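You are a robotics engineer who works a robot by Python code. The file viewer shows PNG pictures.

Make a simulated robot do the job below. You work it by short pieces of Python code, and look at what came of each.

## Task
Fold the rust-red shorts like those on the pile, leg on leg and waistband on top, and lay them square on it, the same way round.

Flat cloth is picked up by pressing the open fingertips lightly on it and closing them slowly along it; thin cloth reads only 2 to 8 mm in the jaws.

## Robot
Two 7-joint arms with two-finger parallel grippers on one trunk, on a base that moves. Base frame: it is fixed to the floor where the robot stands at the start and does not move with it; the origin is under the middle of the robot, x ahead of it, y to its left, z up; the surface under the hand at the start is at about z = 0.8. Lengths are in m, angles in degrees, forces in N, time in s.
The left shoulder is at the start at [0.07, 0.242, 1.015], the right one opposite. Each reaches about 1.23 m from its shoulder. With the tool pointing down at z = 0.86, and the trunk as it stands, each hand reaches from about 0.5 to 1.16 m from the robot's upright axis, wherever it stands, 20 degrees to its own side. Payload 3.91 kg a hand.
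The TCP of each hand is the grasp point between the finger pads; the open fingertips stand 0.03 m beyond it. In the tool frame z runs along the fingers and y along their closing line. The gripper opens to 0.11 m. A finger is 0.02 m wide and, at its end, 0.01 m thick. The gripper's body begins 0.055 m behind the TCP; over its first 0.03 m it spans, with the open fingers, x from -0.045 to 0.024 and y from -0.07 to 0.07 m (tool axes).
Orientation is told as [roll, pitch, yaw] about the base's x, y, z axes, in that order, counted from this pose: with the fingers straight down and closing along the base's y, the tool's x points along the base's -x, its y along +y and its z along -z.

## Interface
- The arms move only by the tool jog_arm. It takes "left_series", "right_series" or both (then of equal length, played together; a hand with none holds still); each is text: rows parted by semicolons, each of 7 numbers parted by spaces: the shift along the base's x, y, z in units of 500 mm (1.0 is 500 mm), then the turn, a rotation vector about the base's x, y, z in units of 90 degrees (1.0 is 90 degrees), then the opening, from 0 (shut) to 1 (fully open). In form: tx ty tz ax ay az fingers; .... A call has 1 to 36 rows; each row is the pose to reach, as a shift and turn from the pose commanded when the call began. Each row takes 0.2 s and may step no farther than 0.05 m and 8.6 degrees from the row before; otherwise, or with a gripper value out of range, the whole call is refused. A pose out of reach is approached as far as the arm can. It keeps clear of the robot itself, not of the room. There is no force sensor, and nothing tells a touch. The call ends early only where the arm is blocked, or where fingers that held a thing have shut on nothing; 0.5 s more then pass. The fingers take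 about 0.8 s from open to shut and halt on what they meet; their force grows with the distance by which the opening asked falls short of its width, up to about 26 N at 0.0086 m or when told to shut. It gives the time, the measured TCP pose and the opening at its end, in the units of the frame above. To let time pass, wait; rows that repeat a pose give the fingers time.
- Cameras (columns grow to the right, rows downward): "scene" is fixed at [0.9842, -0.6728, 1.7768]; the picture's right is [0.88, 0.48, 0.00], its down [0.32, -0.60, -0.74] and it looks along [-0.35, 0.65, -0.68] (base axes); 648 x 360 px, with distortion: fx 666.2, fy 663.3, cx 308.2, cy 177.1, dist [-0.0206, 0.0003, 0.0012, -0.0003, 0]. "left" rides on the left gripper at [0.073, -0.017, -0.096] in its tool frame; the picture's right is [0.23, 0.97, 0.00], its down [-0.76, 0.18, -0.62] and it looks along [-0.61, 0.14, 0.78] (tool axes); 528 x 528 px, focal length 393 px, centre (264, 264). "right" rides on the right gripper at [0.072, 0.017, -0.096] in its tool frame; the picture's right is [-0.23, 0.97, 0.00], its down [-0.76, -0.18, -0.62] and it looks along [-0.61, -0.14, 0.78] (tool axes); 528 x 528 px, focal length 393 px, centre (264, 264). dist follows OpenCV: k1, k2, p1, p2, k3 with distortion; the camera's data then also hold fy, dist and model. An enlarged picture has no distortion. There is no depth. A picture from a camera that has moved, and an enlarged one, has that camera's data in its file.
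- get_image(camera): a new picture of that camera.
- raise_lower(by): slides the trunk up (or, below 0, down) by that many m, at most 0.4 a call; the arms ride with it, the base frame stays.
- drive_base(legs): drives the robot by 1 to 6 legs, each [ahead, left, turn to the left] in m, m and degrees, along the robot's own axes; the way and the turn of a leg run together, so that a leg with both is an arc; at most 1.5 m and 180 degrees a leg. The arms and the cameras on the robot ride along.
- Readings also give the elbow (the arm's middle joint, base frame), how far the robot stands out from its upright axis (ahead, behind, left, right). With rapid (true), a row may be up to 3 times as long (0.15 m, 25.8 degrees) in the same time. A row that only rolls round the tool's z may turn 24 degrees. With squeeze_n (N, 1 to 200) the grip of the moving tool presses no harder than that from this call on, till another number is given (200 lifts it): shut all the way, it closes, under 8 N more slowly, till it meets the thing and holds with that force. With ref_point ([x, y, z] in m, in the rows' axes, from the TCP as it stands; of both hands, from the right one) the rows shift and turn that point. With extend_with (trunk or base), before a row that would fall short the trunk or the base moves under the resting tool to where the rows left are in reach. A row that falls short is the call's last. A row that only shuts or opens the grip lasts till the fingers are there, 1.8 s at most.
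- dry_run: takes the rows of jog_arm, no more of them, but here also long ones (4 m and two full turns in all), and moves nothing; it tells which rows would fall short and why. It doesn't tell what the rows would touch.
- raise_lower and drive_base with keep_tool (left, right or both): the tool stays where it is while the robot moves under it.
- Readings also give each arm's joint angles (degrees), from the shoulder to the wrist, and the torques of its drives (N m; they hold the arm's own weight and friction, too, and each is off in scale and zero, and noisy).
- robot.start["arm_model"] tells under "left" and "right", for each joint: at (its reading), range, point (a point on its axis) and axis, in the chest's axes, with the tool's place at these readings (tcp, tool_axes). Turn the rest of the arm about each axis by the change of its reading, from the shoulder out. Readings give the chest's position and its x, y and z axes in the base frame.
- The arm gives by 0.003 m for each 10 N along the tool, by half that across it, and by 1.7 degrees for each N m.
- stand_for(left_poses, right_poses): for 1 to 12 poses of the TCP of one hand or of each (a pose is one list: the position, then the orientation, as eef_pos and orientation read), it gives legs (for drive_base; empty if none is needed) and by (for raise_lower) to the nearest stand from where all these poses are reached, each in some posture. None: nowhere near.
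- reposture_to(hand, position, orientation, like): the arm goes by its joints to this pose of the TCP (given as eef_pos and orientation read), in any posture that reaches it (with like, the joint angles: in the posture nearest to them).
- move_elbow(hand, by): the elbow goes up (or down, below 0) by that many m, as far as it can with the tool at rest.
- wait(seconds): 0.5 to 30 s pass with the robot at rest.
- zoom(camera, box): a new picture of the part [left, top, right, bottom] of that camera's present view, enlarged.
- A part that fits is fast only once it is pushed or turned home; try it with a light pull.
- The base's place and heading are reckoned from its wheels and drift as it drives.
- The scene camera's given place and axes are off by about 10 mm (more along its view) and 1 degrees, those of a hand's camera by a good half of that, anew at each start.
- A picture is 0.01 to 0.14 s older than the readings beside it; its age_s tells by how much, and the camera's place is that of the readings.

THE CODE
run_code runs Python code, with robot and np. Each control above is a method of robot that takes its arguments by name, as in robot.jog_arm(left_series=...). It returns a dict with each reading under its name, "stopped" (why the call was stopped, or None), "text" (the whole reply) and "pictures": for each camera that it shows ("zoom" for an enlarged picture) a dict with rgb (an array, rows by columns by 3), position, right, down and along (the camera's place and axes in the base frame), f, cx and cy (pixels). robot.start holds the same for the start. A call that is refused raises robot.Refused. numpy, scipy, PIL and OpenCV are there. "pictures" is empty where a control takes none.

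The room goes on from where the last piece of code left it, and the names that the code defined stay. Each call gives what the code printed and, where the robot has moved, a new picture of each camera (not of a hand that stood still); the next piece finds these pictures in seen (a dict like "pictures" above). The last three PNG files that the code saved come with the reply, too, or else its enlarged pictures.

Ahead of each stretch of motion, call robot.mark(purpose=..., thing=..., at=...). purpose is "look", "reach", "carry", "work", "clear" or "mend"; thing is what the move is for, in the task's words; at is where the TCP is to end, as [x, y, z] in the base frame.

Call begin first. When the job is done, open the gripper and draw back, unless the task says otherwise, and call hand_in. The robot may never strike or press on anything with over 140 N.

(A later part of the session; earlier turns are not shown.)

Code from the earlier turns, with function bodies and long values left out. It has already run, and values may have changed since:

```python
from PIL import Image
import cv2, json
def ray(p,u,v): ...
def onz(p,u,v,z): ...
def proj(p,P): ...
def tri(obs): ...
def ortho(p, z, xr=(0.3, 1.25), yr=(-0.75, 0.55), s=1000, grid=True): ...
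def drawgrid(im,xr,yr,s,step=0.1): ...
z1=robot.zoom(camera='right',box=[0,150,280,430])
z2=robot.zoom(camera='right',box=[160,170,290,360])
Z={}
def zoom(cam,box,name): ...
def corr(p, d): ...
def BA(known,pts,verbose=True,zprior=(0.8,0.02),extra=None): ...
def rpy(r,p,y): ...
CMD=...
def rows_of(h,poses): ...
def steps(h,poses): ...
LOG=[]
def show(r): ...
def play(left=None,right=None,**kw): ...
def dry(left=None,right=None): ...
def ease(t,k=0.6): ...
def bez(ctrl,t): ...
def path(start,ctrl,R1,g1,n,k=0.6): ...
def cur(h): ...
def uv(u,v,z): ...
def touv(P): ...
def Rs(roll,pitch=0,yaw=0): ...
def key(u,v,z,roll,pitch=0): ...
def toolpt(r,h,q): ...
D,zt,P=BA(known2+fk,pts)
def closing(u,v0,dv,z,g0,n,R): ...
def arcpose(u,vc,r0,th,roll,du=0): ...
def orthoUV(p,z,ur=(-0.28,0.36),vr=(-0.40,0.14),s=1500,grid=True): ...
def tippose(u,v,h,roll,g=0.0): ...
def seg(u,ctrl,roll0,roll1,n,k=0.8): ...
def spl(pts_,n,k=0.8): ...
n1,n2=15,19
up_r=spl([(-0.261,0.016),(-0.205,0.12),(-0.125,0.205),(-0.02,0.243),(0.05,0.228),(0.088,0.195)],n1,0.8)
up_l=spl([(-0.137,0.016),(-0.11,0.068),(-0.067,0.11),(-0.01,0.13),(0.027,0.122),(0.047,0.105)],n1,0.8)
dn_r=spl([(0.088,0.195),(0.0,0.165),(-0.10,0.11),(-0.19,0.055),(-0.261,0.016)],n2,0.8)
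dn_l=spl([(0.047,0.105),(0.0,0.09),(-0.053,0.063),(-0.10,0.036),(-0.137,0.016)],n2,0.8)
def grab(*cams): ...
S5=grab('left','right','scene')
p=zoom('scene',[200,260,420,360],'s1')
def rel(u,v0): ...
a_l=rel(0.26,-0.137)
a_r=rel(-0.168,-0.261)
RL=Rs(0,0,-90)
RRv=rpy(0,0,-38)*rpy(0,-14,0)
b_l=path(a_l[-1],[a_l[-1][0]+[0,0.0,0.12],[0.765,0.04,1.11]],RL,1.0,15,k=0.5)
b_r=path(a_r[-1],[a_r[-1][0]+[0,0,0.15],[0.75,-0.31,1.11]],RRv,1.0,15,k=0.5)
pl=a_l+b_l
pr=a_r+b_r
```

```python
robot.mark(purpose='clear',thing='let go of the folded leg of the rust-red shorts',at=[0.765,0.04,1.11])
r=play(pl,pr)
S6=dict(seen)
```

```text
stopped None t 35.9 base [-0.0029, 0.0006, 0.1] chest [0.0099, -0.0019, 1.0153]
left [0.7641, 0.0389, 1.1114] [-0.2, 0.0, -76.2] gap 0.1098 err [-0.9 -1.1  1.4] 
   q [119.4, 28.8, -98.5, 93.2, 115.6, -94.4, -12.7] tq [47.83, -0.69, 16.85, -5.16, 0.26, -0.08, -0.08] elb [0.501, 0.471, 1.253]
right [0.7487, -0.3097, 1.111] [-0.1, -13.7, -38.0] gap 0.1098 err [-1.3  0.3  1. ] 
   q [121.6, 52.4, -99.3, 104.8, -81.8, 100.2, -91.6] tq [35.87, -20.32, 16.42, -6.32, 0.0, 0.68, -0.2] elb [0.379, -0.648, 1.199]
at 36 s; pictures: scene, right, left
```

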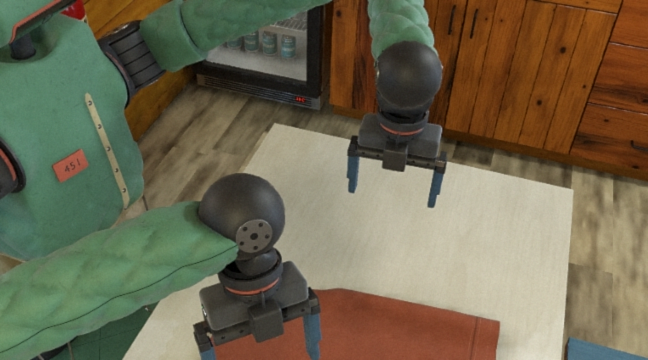

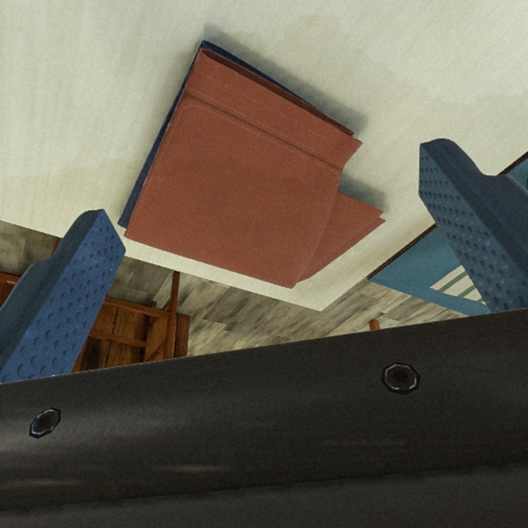

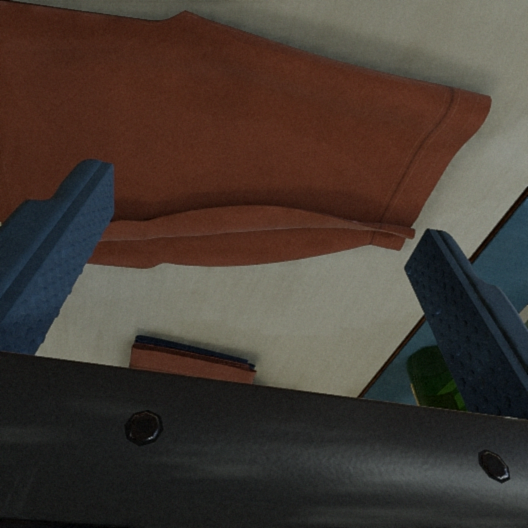

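```python
def gam(a,g=0.7): return (255*(a/255.)**g).astype(np.uint8)
p=zoom('left',[60,60,460,460],'l1');Image.fromarray(gam(p['rgb'])).resize((1056,1056),Image.LANCZOS).save('l1.png')
p=zoom('right',[105,20,405,320],'pile6');Image.fromarray(gam(p['rgb'],0.8)).resize((1056,1056),Image.LANCZOS).save('pile6.png')
Image.fromarray(orthoUV(corr(S6['left'],D['left']),0.808)).save('a.png')
```

```text
at 36 s; pictures: l1.png, pile6.png, a.png
```

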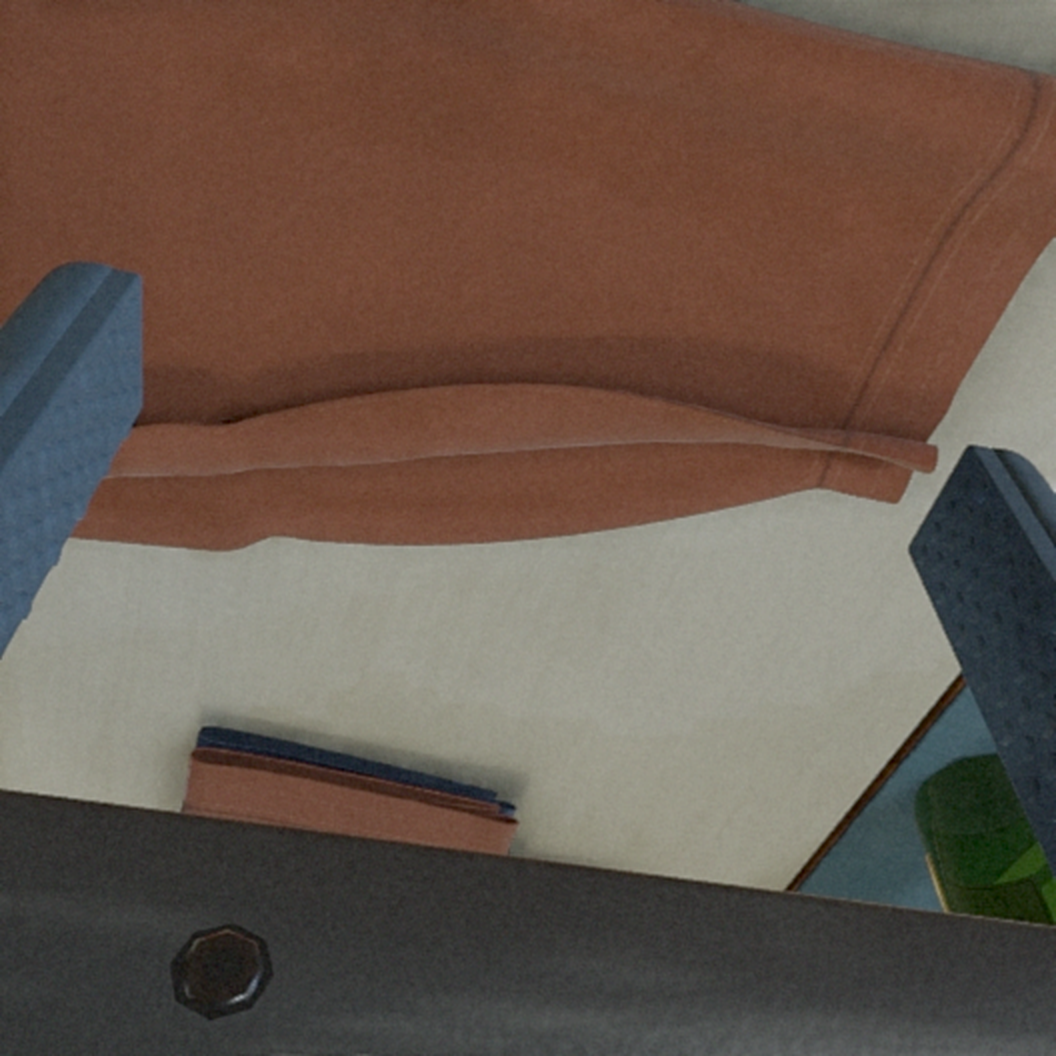

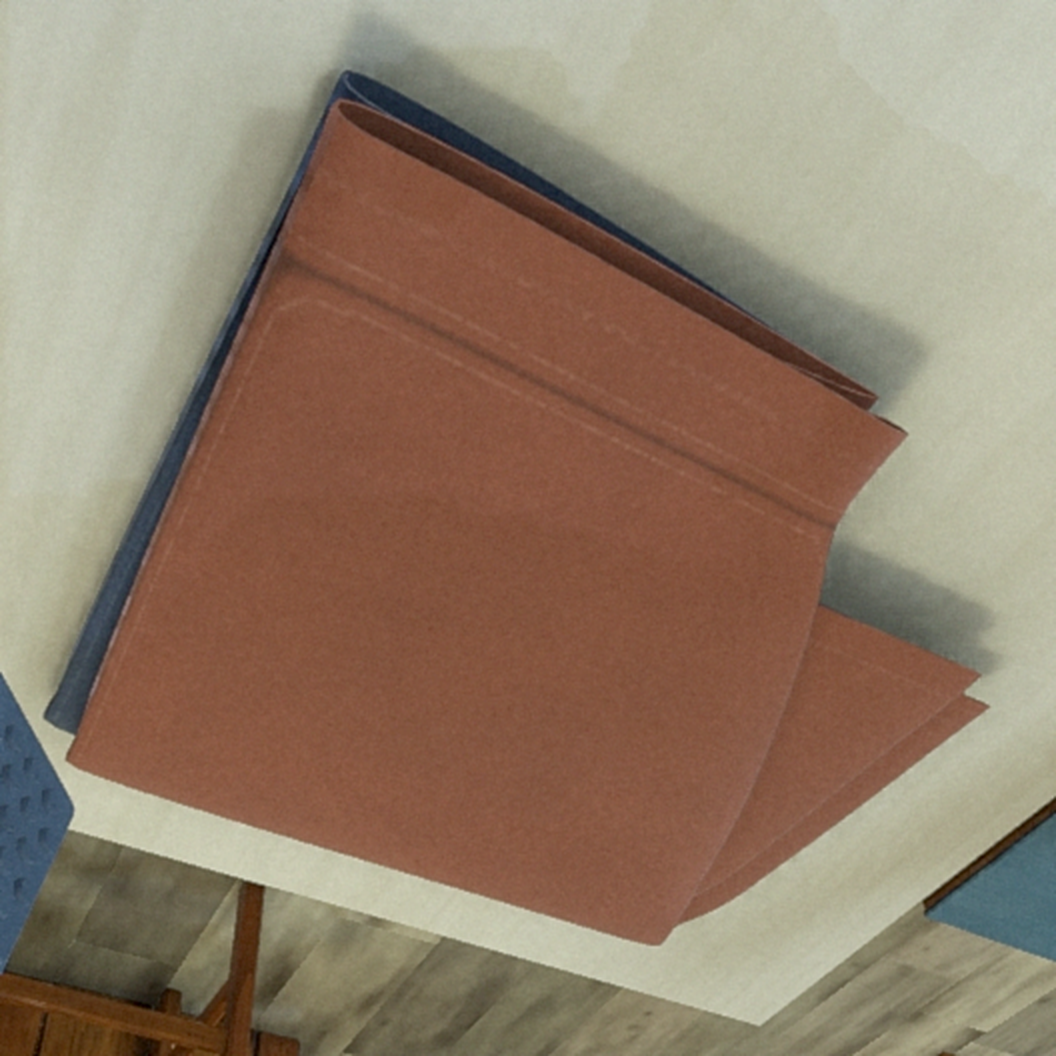

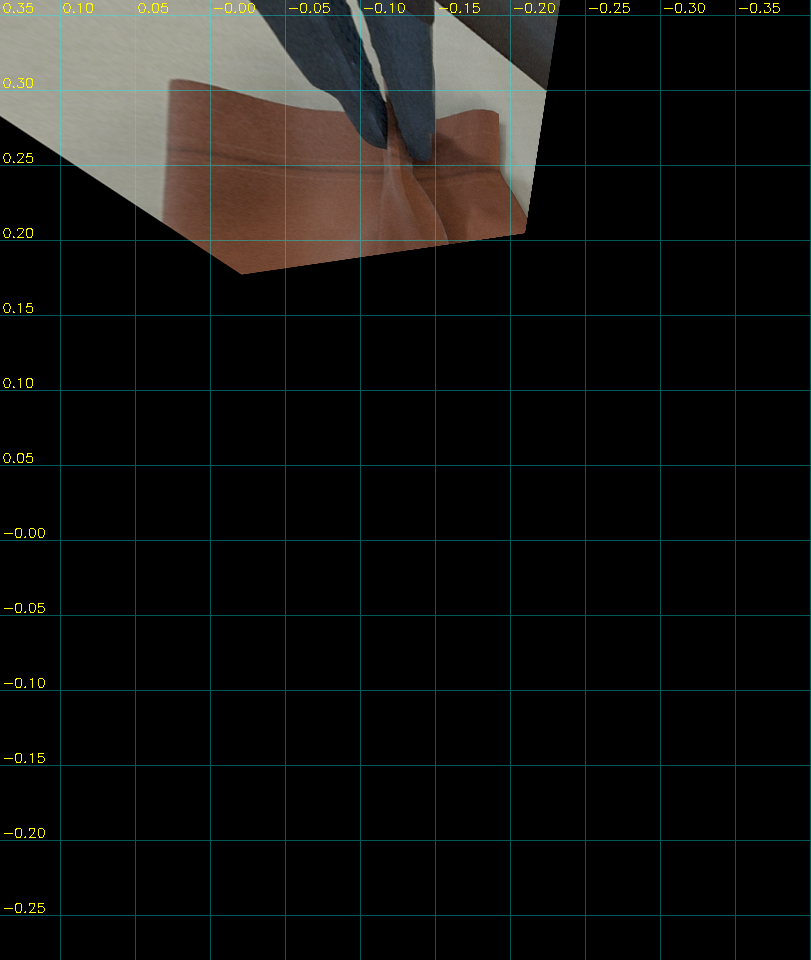

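```python
S6=grab('left','right','scene')
Z['z1']=z1['pictures']['zoom'];Z['z2']=z2['pictures']['zoom']
p6=corr(Z['pile6'],D['right']);pz1=corr(Z['z1'],D['right']);pz2=corr(Z['z2'],D['right']);pl1=corr(Z['l1'],D['left'])
print('waist fold corner',tri([(p6,338/2,100/2),(pz2,162,53)]),tri([(p6,338/2,100/2),(pz2,162,53),(pl1,192/2,752/2)]))
print('blue corner',tri([(p6,346/2,70/2),(pz2,172,35)]))
print('waist outer',tri([(p6,908/2,433/2),(pz2,349,394)]),tri([(p6,908/2,433/2),(pz2,349,394),(pl1,518/2,821/2)]))
print('waist outer lower',tri([(p6,878/2,401/2),(pz2,344,366)]))
print('band outer',tri([(p6,835/2,527/2),(pz2,274,421)]))
print('crease near',tri([(p6,68/2,762/2),(pz1,0,220)]))
for z in (0.83,0.84,0.85):
    print(z,[onz(p6,a/2,b/2,z)[:2].round(3).tolist() for a,b in((338,100),(908,433),(68,762),(662,944),(980,677),(989,707))])
print('table corner',onz(p6,760/2,1024/2,0.799),onz(p6,72/2,832/2,0.799))
Image.fromarray(orthoUV(corr(S6['left'],D['left']),0.808)).save('a.png')
Image.fromarray(ortho(corr(S6['right'],D['right']),0.835,xr=(0.65,1.2),yr=(-0.8,-0.25),s=1600)).save('b.png')
Image.fromarray(ortho(corr(S6['right'],D['right']),0.0,xr=(0.0,2.0),yr=(-2.0,-0.3),s=500)).save('c.png')
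```

```text
waist fold corner (array([ 0.7629, -0.3889,  0.8126]), [0.0006, 0.0006]) (array([ 0.7595, -0.3853,  0.8232]), [0.0017, 0.0014, 0.0007])
blue corner (array([ 0.7636, -0.3874,  0.797 ]), [0.0007, 0.0007])
waist outer (array([ 0.9583, -0.3627,  0.8144]), [0.0004, 0.0004]) (array([ 0.9494, -0.3597,  0.8239]), [0.0017, 0.0008, 0.0014])
waist outer lower (array([ 0.9458, -0.3626,  0.8078]), [0.0001, 0.0001])
band outer (array([ 0.9694, -0.4035,  0.813 ]), [0.0012, 0.0012])
crease near (array([ 0.8075, -0.6462,  0.8243]), [0.003, 0.003])
0.83 [[0.759, -0.381], [0.947, -0.357], [0.807, -0.644], [1.073, -0.604], [1.051, -0.409], [1.067, -0.416]]
0.84 [[0.757, -0.377], [0.94, -0.354], [0.804, -0.633], [1.062, -0.594], [1.041, -0.404], [1.056, -0.412]]
0.85 [[0.755, -0.373], [0.932, -0.351], [0.801, -0.621], [1.051, -0.584], [1.031, -0.399], [1.046, -0.407]]
table corner [ 1.20332718 -0.66170622  0.799     ] [ 0.83737839 -0.72049485  0.799     ]
at 36 s; pictures: a.png, b.png, c.png
```

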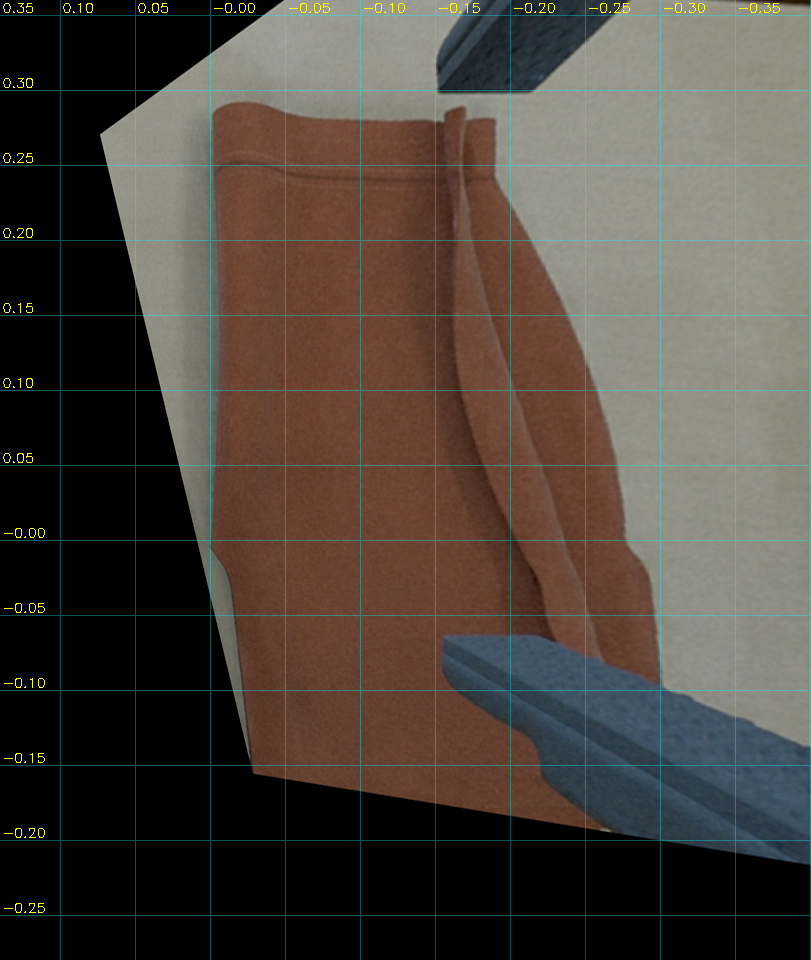

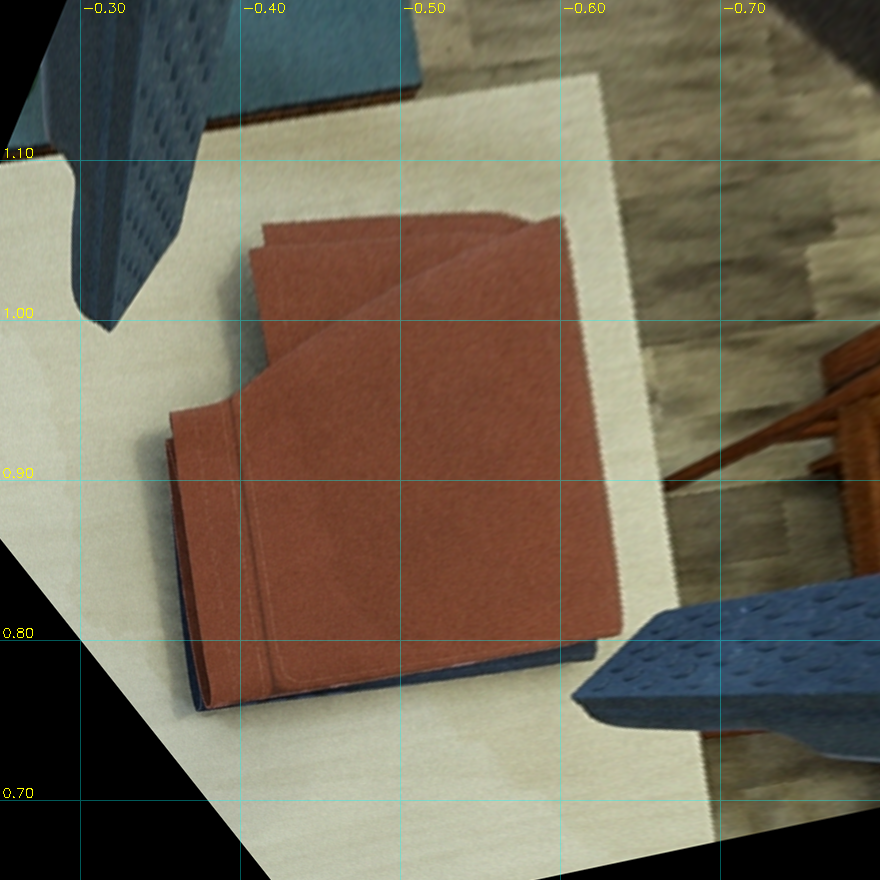

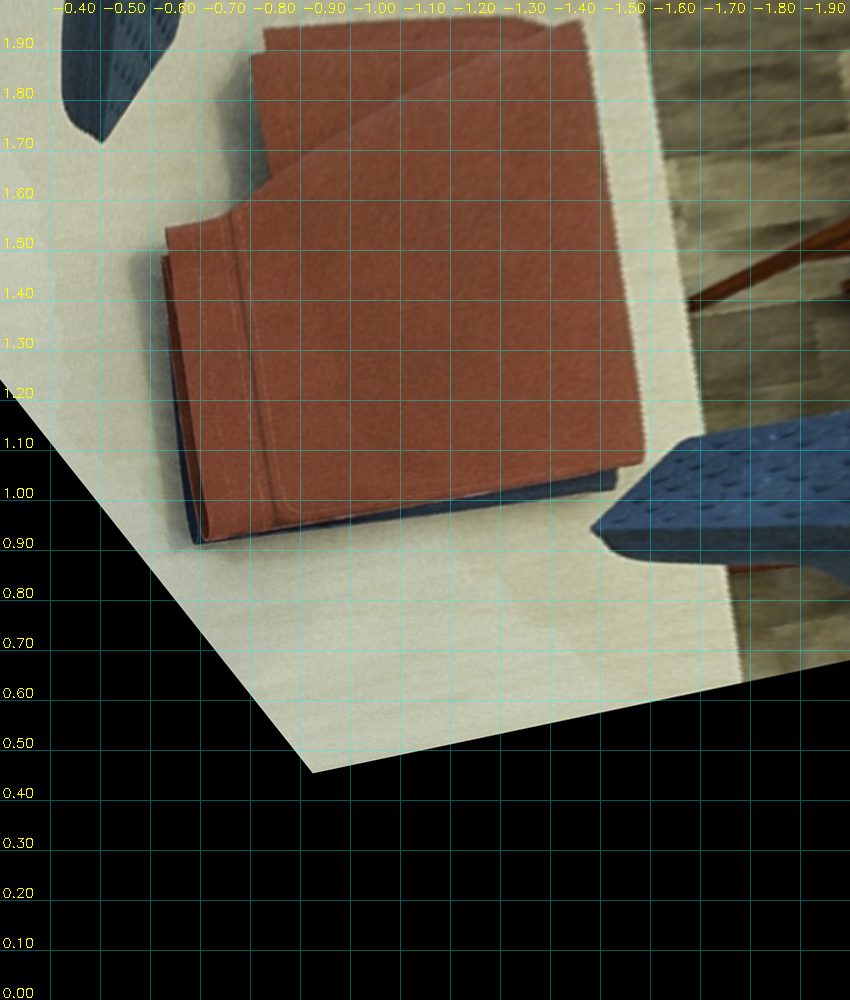

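```python
THP=99.3; OP=np.array([0.808,-0.647,0])   # pile: crease end of the centre fold
def pv(a,v,z):
    t=np.radians(THP); return OP+a*np.array([np.cos(t),np.sin(t),0])+v*np.array([-np.sin(t),np.cos(t),0])+[0,0,z]
def topv(P):
    t=np.radians(THP); d=np.asarray(P)-OP; return np.array([d@[np.cos(t),np.sin(t),0],d@[-np.sin(t),np.cos(t),0],d[2]]).round(4)
def Rp(roll,pitch=0): return rpy(0,0,THP-90)*rpy(roll,pitch,0)
def ptip(a,v,z,roll,g=0,pitch=0):
    R=Rp(roll,pitch); return (pv(a,v,z)-0.03*R.apply([0,0,-1]),R,g)
def emu(poses,b):
    Rb=rpy(0,0,-b[2]); return [(Rb.apply(p-np.array([b[0],b[1],0])),Rb*R,g) for p,R,g in poses]
def keys(v,roll):
    return [(uv(0.01,v,1.0),RL,0.6),(uv(0.01,v,0.835),RL,0.6),(uv(0.01,v,1.1),RL,0),ptip(0.25,v,1.07,0),ptip(0.12,v,0.96,roll/2),ptip(0.025,v,0.85,roll),ptip(-0.05,v,0.90,roll)]
for b in((0.06,-0.35,0),(0.07,-0.45,10),(0.09,-0.55,10),(0.10,-0.65,15)):
    for roll in(30,45):
        print(b,roll)
        try: d=robot.dry_run(left_series=rows_of('left',emu(keys(-0.04,roll),b)),right_series=rows_of('right',emu(keys(-0.245,roll),b)));print('  ',d['text'])
        except Exception as e: print(e)
```

```text
(0.06, -0.35, 0) 30
   left hand would fall short: row 6, 7 (row 6: the arm would meet the other arm; short by 0.087 m and 9.0 degrees; no clear posture reaches the last pose from here; it does with the base 0.1 m ahead and 0.0 to the left and the trunk moved by 0.15; with extend_with the robot looks for a place from which the rows are in reach)
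(0.06, -0.35, 0) 45
   left hand would fall short: row 6, 7 (row 6: the arm would meet the other arm; short by 0.11 m and 17.0 degrees; no clear posture reaches the last pose from here; it does with the base 0.071 m ahead and -0.071 to the left and the trunk moved by 0.15; with extend_with the robot looks for a place from which the rows are in reach)
(0.07, -0.45, 10) 30
   left hand would fall short: row 7 (row 7: the arm would meet the other arm; short by 0.032 m and 0.0 degrees; no clear posture reaches the last pose from here; it does with the base 0.1 m ahead and 0.0 to the left; it does with the tool turned by [0.0, -26.0, -15.0] degrees about the base axes; with extend_with the robot looks for a place from which the rows are in reach)
(0.07, -0.45, 10) 45
   left hand would fall short: row 6, 7 (row 6: the arm would meet the robot's body; short by 0.01 m and 1.0 degrees; no clear posture reaches the last pose from here; it does with the base 0.0 m ahead and -0.1 to the left and the trunk moved by 0.15; it does with the tool turned by [-21.0, -15.0, -15.0] degrees about the base axes; with extend_with the robot looks for a place from which the rows are in reach)
(0.09, -0.55, 10) 30
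   every row is in reach
(0.09, -0.55, 10) 45
   every row is in reach
(0.1, -0.65, 15) 30
   every row is in reach
(0.1, -0.65, 15) 45
   every row is in reach
at 36 s; pictures: scene
```

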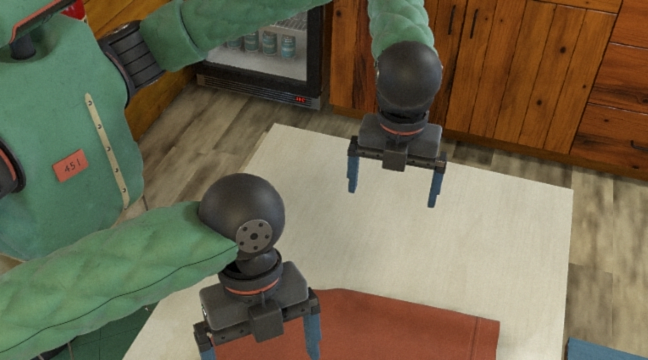

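```python
robot.mark(purpose='reach',thing='stand from which the rust-red shorts and the pile are both in reach',at=[0.75,-0.31,1.11])
r=robot.drive_base(legs=[[0.045,-0.625,10]],keep_tool='both');LOG.append(r);show(r);print(r['text'])
```

```text
stopped None t 49.0 base [0.0994, -0.6143, 9.3] chest [0.1071, -0.6134, 1.0141]
left [0.775, 0.0279, 1.1105] [-0.1, -0.2, -77.1] gap 0.1098 err [ 10.  -12.1   0.5] 
   q [121.9, 62.4, -102.1, 87.8, 103.9, -106.4, -60.1] tq [36.8, -16.41, 16.72, -1.0, 0.24, 0.0, -0.11] elb [0.299, 0.126, 1.158]
right [0.7532, -0.3211, 1.1115] [-0.1, -13.9, -38.9] gap 0.1098 err [  3.2 -11.1   1.5] 
   q [120.9, 6.4, -95.4, 88.5, -70.6, 97.7, -52.3] tq [42.54, 0.97, 15.68, -8.72, -0.01, 0.8, -0.02] elb [0.67, -0.799, 1.29]
time_s: 49.0
left_eef_pos: [0.775, 0.0279, 1.1105]
left_orientation: [-0.1, -0.2, -77.1]
left_finger_gap: 0.1098
left_joint angles: [121.9, 62.4, -102.1, 87.8, 103.9, -106.4, -60.1]
left_joint torques: [36.8, -16.41, 16.72, -1.0, 0.24, 0.0, -0.11]
left_elbow: [0.299, 0.126, 1.158]
right_eef_pos: [0.7532, -0.3211, 1.1115]
right_orientation: [-0.1, -13.9, -38.9]
right_finger_gap: 0.1098
right_joint angles: [120.9, 6.4, -95.4, 88.5, -70.6, 97.7, -52.3]
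right_joint torques: [42.54, 0.97, 15.68, -8.72, -0.01, 0.8, -0.02]
right_elbow: [0.67, -0.799, 1.29]
trunk travel left (down, up): [-0.46, 0.48]
robot x, y, heading: [0.0994, -0.6143, 9.3]
stands out: [0.84, 0.27, 0.79, 0.33]
chest position: [0.1071, -0.6134, 1.0141]
chest axes: [[0.9878, 0.1557, -0.0094], [-0.1557, 0.9878, -0.0048], [0.0086, 0.0062, 0.9999]]
at 49 s; pictures: scene, right, left
```

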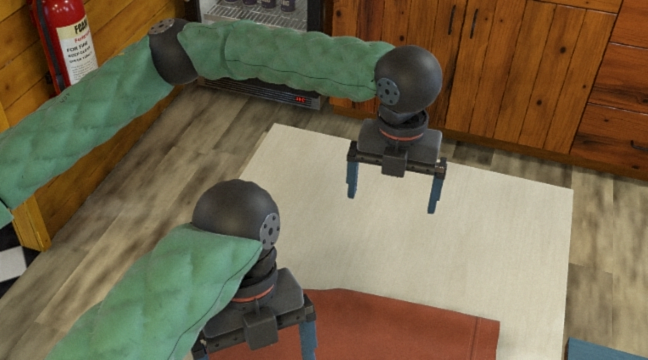

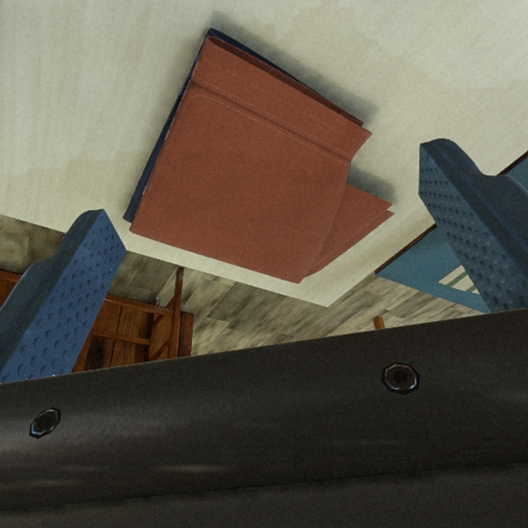

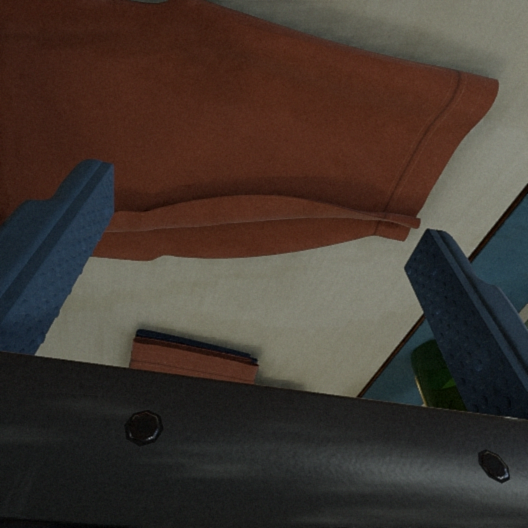

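```python
S7=dict(seen)
r=LOG[-1]
for h in CMD: CMD[h]=dict(p=np.array(r[h+'_eef_pos'])-[-0.001,0,0.0012],R=rpy(*r[h+'_orientation']),g=1.0)
A=[];B=[]
for k,z,xr,yr,feats in(('left',0.808,(0.5,1.1),(-0.35,0.2),None),('right',0.825,(0.7,1.25),(-0.75,-0.3),None)):
    a=ortho(corr(S6[k],D[k]),z,xr,yr,2000,False);b=ortho(corr(S7[k],D[k]),z,xr,yr,2000,False)
    def red(i): i=i.astype(np.float32); return cv2.GaussianBlur((i[...,0]-i[...,1])/(i.sum(2)+30),(0,0),2)
    ra,rb=red(a),red(b)
    Q=dict(left=[(0.975,0.095),(0.955,-0.04),(1.0,-0.08),(0.755,-0.235),(0.80,-0.12)],right=[(0.76,-0.383),(0.95,-0.358),(0.808,-0.65),(1.08,-0.61),(1.06,-0.412)])[k]
    for x,y in Q:
        r0,c0=int((xr[1]-x)*2000),int((yr[1]-y)*2000);w=40;m=40
        T=ra[r0-w:r0+w,c0-w:c0+w];I=rb[r0-w-m:r0+w+m,c0-w-m:c0+w+m]
        res=cv2.matchTemplate(I,T,cv2.TM_SQDIFF);j=np.unravel_index(res.argmin(),res.shape)
        dx,dy=-(j[0]-m)/2000,-(j[1]-m)/2000;print(k,(x,y),dx,dy);A.append((x,y));B.append((x+dx,y+dy))
Image.fromarray(orthoUV(corr(S7['left'],D['left']),0.808)).save('a.png')
```

```text
left (0.975, 0.095) 0.007 -0.0015
left (0.955, -0.04) 0.0065 -0.0015
left (1.0, -0.08) 0.006 -0.002
left (0.755, -0.235) 0.0045 -0.0005
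left (0.8, -0.12) -0.002 -0.0045
right (0.76, -0.383) 0.0035 0.0
right (0.95, -0.358) 0.004 -0.001
right (0.808, -0.65) 0.001 0.0
right (1.08, -0.61) 0.002 -0.002
right (1.06, -0.412) 0.003 -0.002
at 49 s; pictures: a.png
```

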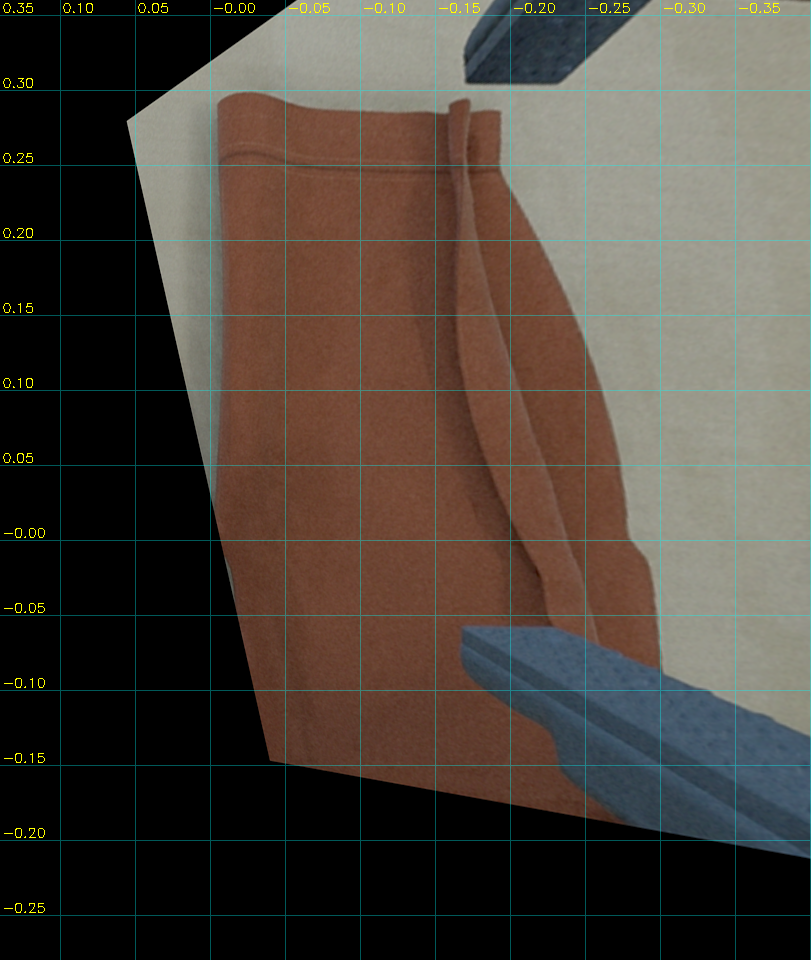

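```python
O=np.array([0.694,0.039,0]);TH=13.3;OP=np.array([0.809,-0.647,0]);THP=98.9
RL=Rs(0,0,-90)
r_a=path(cur('right'),[uv(0.04,-0.10,1.02),uv(0.04,-0.105,0.90),uv(0.04,-0.12,0.844)],RL,1.0,14,k=0.7)
r_b=path(r_a[-1],[uv(0.045,-0.305,0.843)],RL,1.0,11,k=0.5)
r_c=path(r_b[-1],[uv(0.04,-0.325,0.91),uv(0.012,-0.25,0.97)],RL,0.7,8,k=0.7)
l_a=path(cur('left'),[uv(0.03,0.09,1.09),uv(0.012,0.09,1.02)],RL,1.0,14,k=0.7)
l_b=path(l_a[-1],[uv(0.012,-0.04,0.97)],RL,0.7,19,k=0.7)
pl=l_a+l_b;pr=r_a+r_b+r_c
print(min(np.linalg.norm((a[0]-b[0])[:2]) for a,b in zip(pl,pr)))
d=dry(pl,pr)
if 'every row is in reach' in d['text']:
    robot.mark(purpose='mend',thing='brush the turned-back edge of the rust-red shorts flat',at=[float(a) for a in r_b[-1][0]])
    r=play(pl,pr)
```

```text
0.20221287156434364
left 33 (np.float64(0.0175), np.float64(0.0))
right 33 (np.float64(0.0403), np.float64(4.0))
every row is in reach
stopped None t 57.0 base [0.0994, -0.6143, 9.3] chest [0.1068, -0.6126, 1.0134]
left [0.7139, 0.0012, 0.9712] [0.0, 0.0, -76.7] gap 0.0768 err [-1.  -1.6  1.2] 
   q [117.1, 71.6, -105.8, 104.4, 100.1, -97.3, -53.4] tq [31.24, -14.26, 17.97, -0.43, 0.46, 0.05, 0.03] elb [0.236, 0.156, 1.099]
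right [0.7619, -0.2038, 0.9713] [0.2, -0.1, -76.6] gap 0.076 err [-1.3 -2.3  1.3] 
   q [111.7, -2.8, -100.1, 78.4, -67.1, 83.7, -16.2] tq [46.73, 1.77, 15.14, -8.17, 0.08, 0.46, -0.22] elb [0.692, -0.707, 1.207]
at 57 s; pictures: scene, right, left
```

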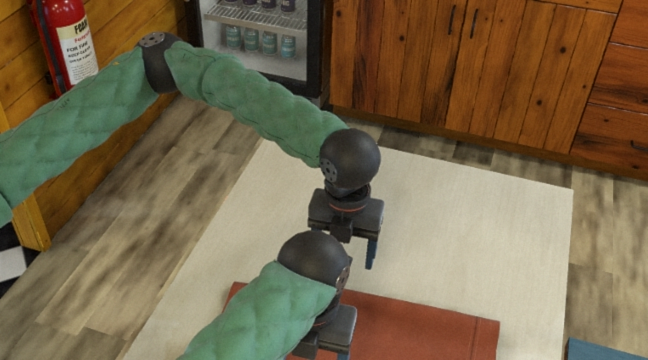

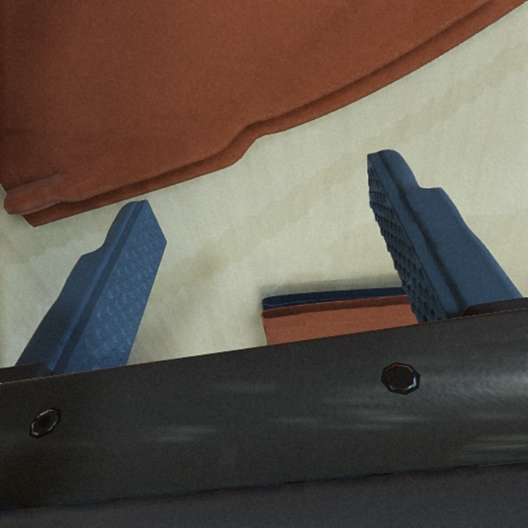

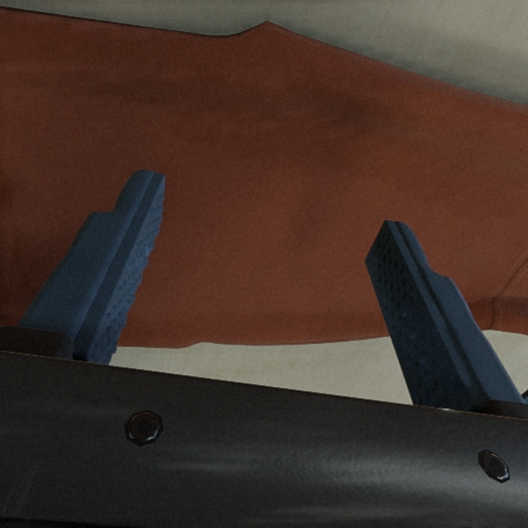

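```python
S8=dict(seen)
Image.fromarray(np.hstack([orthoUV(corr(S8[k],D[k]),0.808) for k in('left','right')])).save('a.png')
p=zoom('right',[0,110,150,260],'r1');Image.fromarray(gam(p['rgb'])).save('r1.png')
p=zoom('left',[408,240,528,360],'l1');Image.fromarray(gam(p['rgb'])).save('l1.png')
```

```text
at 57 s; pictures: a.png, r1.png, l1.png
```

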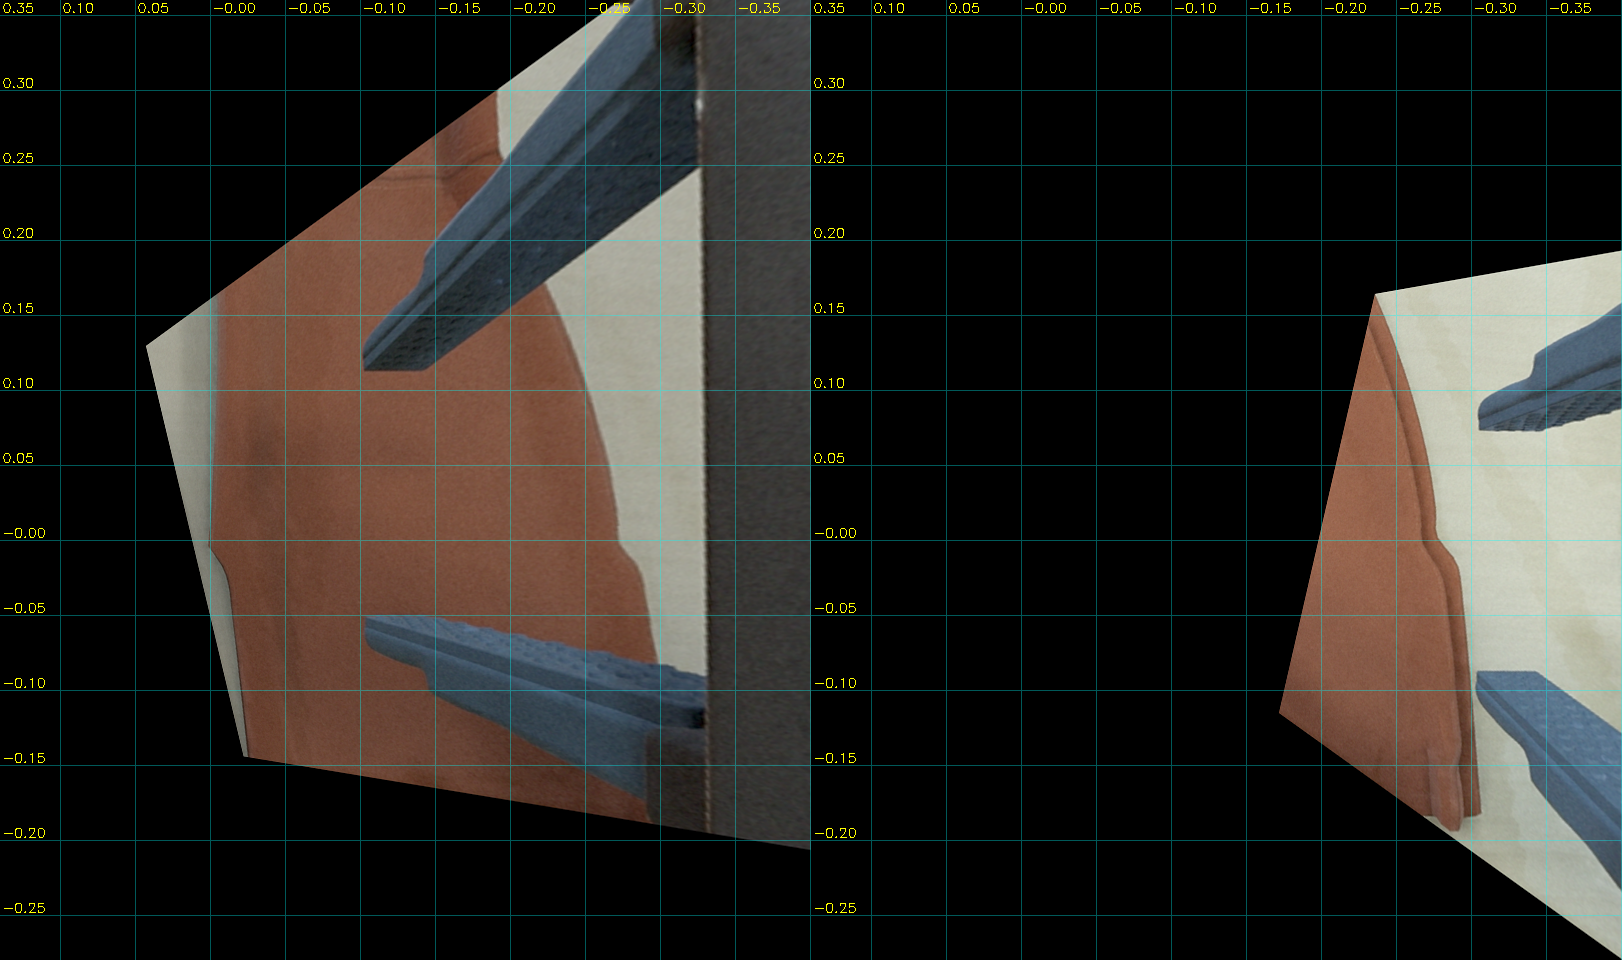

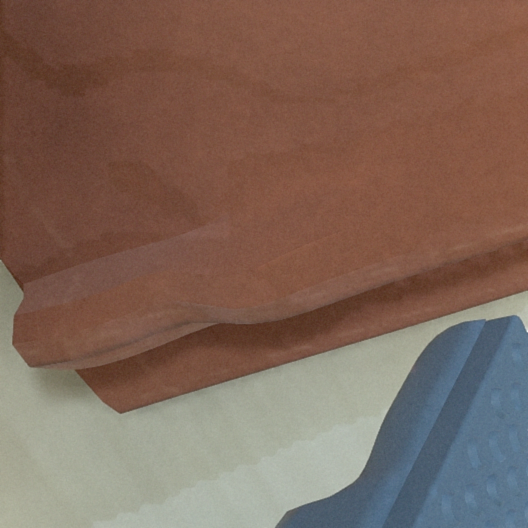

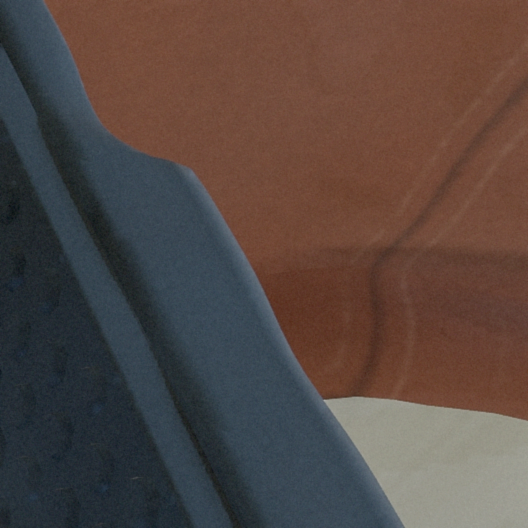

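```python
UC=0.012;VL=-0.04;VR=-0.243
pl=path(cur('left'),[uv(UC,VL,0.8335)],RL,0.75,8,k=1)
pr=path(cur('right'),[uv(UC,VR,0.90),uv(UC,VR,0.8335)],RL,0.75,8,k=1)
d=dry(pl,pr)
if 'every row is in reach' in d['text']:
    robot.mark(purpose='reach',thing='middle of the half-folded rust-red shorts',at=[float(a) for a in pr[-1][0]])
    r=play(pl,pr)
```

```text
left 8 (np.float64(0.0261), np.float64(0.0))
right 8 (np.float64(0.0262), np.float64(0.0))
every row is in reach
stopped None t 59.4 base [0.0994, -0.6143, 9.3] chest [0.1065, -0.6126, 1.0145]
left [0.7138, 0.0008, 0.8355] [-0.1, -0.1, -76.7] gap 0.0809 err [-1.1 -2.   2. ] 
   q [108.9, 72.9, -110.4, 106.7, 94.1, -86.0, -52.9] tq [30.43, -9.33, 18.25, 0.23, 0.44, 0.02, -0.18] elb [0.234, 0.16, 1.065]
right [0.7612, -0.1976, 0.8352] [-0.3, 0.2, -76.7] gap 0.0817 err [-0.4 -2.9  1.7] 
   q [104.3, -4.2, -105.6, 79.9, -72.7, 76.2, -14.3] tq [45.52, -1.93, 13.14, -4.84, 0.12, 0.51, -0.1] elb [0.7101, -0.693, 1.138]
at 59 s; pictures: scene, right, left
```

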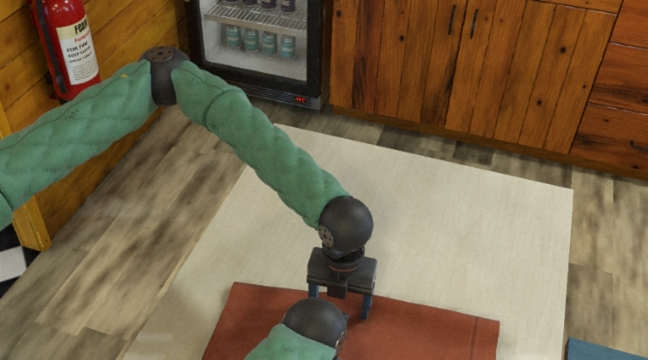

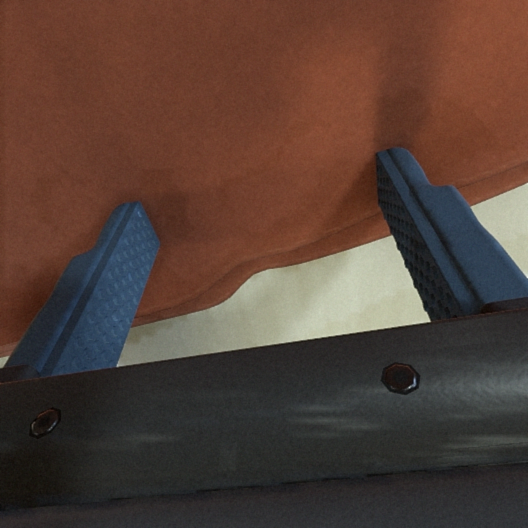

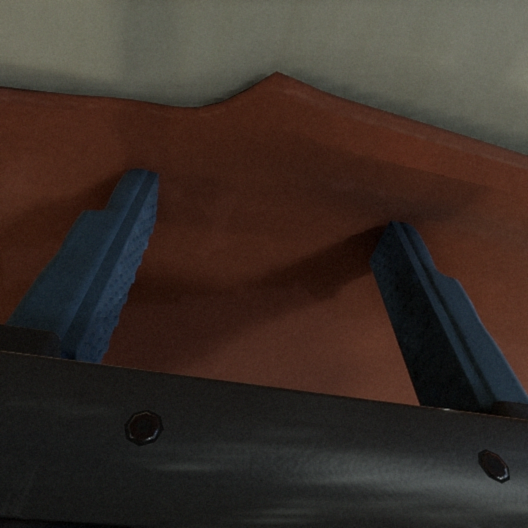

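```python
robot.mark(purpose='work',thing='pinch the rust-red shorts along the line of the second fold',at=[float(a) for a in uv(UC,VR,0.8315)])
gs=[0.75,0.73,0.68,0.62,0.56,0.50,0.44,0.40]
pl=[(uv(UC,VL,0.8315),RL,g) for g in gs];pr=[(uv(UC,VR,0.8313),RL,g) for g in gs]
r=play(pl,pr)
```

```text
stopped None t 62.0 base [0.0994, -0.6143, 9.3] chest [0.1062, -0.6129, 1.0145]
left [0.7143, 0.0007, 0.8346] [0.0, 0.0, -76.7] gap 0.0441 err [-0.6 -2.1  3.1] 
   q [108.7, 72.9, -110.3, 106.6, 93.9, -85.9, -52.9] tq [28.05, -7.99, 15.87, -0.75, 0.41, -0.1, -0.21] elb [0.235, 0.16, 1.065]
right [0.761, -0.1974, 0.8346] [-0.1, 0.0, -76.7] gap 0.0437 err [-0.6 -2.7  3.3] 
   q [104.3, -4.3, -105.7, 79.8, -72.9, 76.3, -14.2] tq [44.93, -1.43, 13.64, -4.61, 0.02, 0.6, 0.04] elb [0.709, -0.691, 1.138]
at 62 s; pictures: scene, right, left
```

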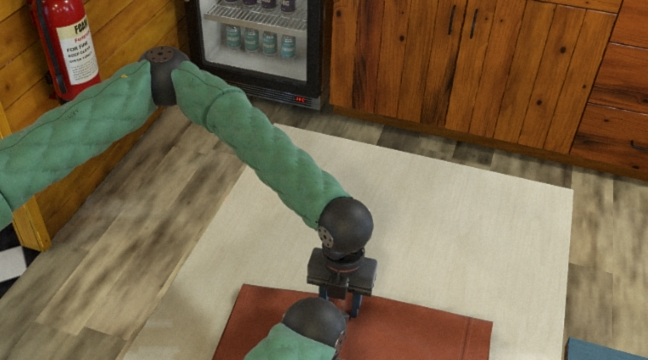

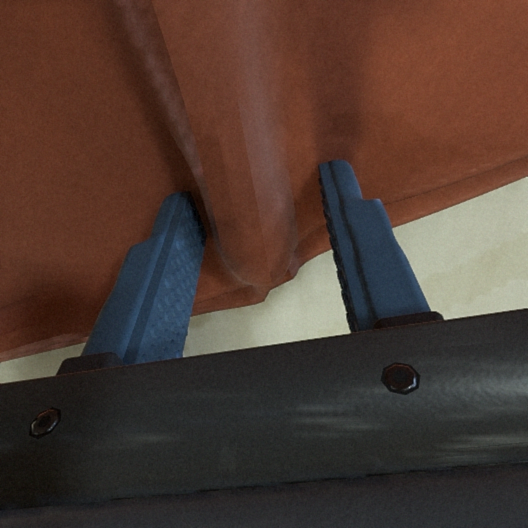

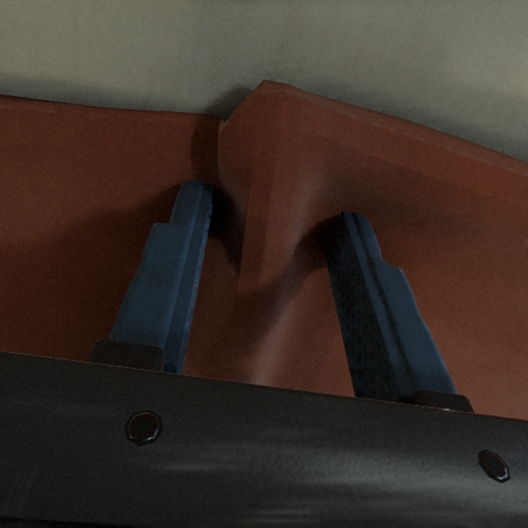

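```python
p=zoom('right',[170,160,370,360],'r1');Image.fromarray(gam(p['rgb'])).save('r1.png')
p=zoom('left',[130,60,430,360],'l1');Image.fromarray(gam(p['rgb'])).save('l1.png')
p=zoom('scene',[200,250,520,360],'s1');Image.fromarray(gam(p['rgb'])).save('s1.png')
```

```text
at 67 s; pictures: r1.png, l1.png, s1.png
```

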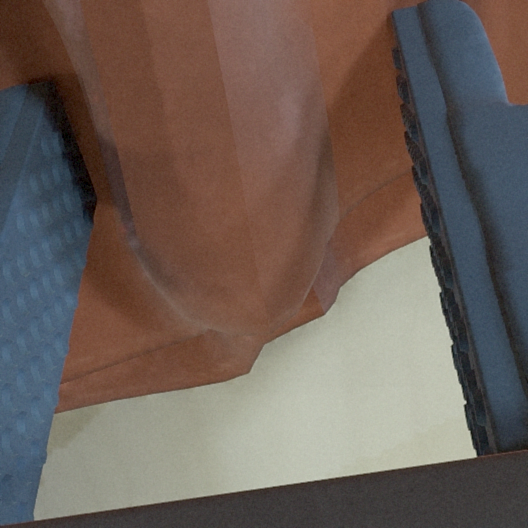

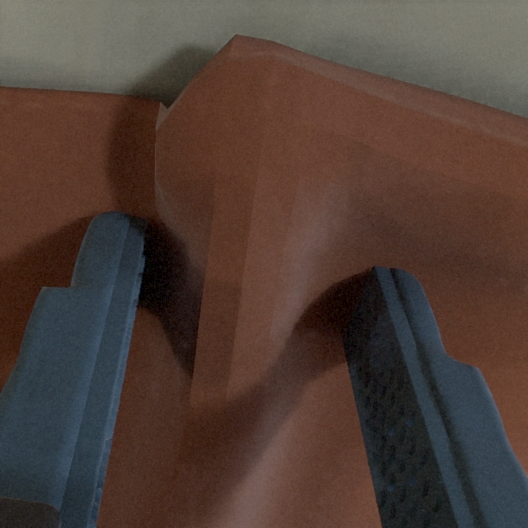

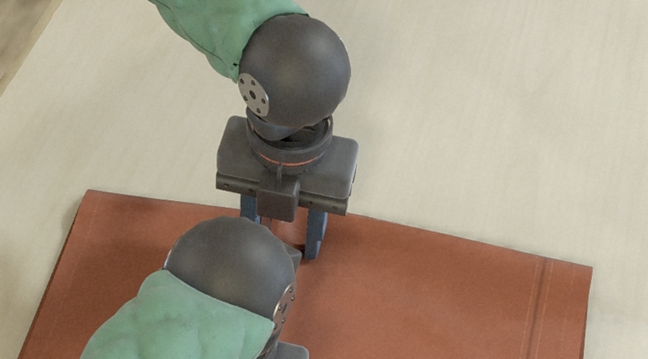

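```python
gs=[0.35,0.29,0.23,0.17,0.11,0.05,0.0]
pl=[(uv(UC,VL,0.8315),RL,g) for g in gs];pr=[(uv(UC,VR,0.8313),RL,g) for g in gs]
r=play(pl,pr)
```

```text
stopped None t 74.4 base [0.0994, -0.6143, 9.3] chest [0.1059, -0.613, 1.0145]
left [0.7146, -0.0003, 0.8351] [-0.1, 0.1, -76.7] gap 0.0087 err [-0.3 -3.1  3.6] 
   q [108.5, 72.8, -110.0, 106.6, 94.0, -86.1, -52.9] tq [28.0, -8.4, 15.52, -0.81, -0.04, 0.12, -0.05] elb [0.236, 0.16, 1.064]
right [0.7606, -0.1973, 0.8361] [0.4, 0.2, -76.7] gap 0.0122 err [-1.  -2.6  4.8] 
   q [104.4, -4.2, -105.6, 80.1, -73.3, 76.0, -13.9] tq [40.51, -1.48, 10.37, -4.27, 0.47, 1.13, 0.0] elb [0.709, -0.692, 1.139]
at 74 s; pictures: scene, right, left
```

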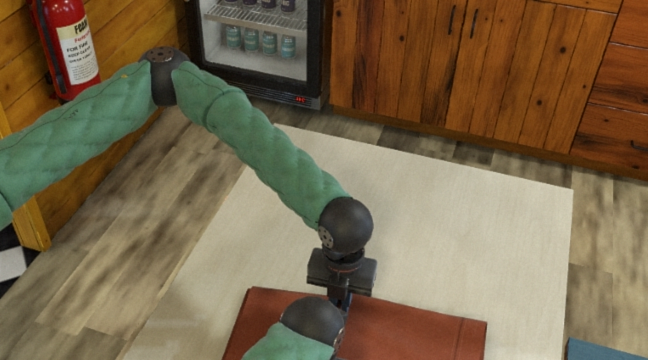

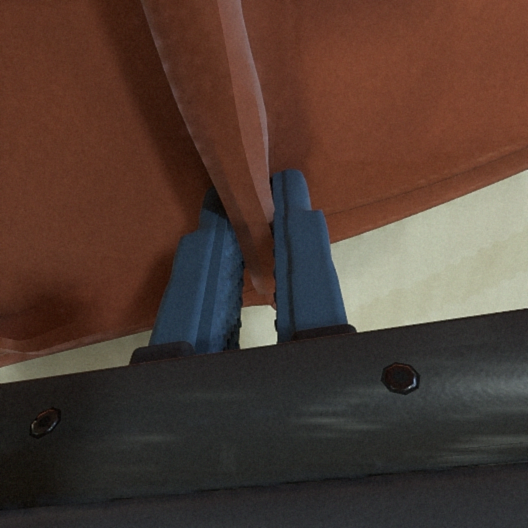

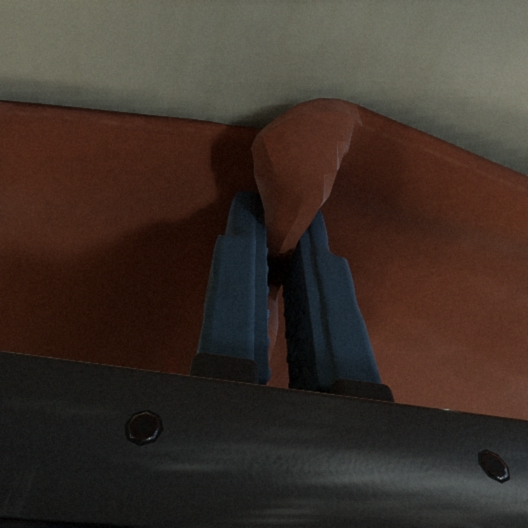

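```python
robot.mark(purpose='carry',thing='rust-red shorts, lifted at the second fold',at=[float(a) for a in ptip(0.037,VR,0.85,50)[0]])
pl=path(cur('left'),[uv(UC,VL,0.945)],RL,0,8,k=0.9)
pr=path(cur('right'),[uv(UC,VR,0.945)],RL,0,8,k=0.9)
r=play(pl,pr)
```

```text
stopped None t 76.4 base [0.0994, -0.6143, 9.3] chest [0.1069, -0.6124, 1.0139]
left [0.7145, 0.0006, 0.9466] [0.0, 0.0, -76.6] gap 0.0084 err [-0.4 -2.2  1.6] 
   q [116.0, 71.9, -107.1, 105.1, 99.1, -95.2, -53.2] tq [31.26, -12.6, 18.42, -1.4, 0.09, -0.17, -0.12] elb [0.235, 0.1569, 1.093]
right [0.7612, -0.1973, 0.9463] [0.2, 0.1, -76.7] gap 0.011 err [-0.4 -2.6  1.3] 
   q [110.2, -3.5, -100.9, 78.4, -68.2, 82.3, -15.7] tq [46.48, 3.61, 14.75, -7.16, 0.09, 0.86, 0.0] elb [0.695, -0.701, 1.194]
at 77 s; pictures: scene, right, left
```

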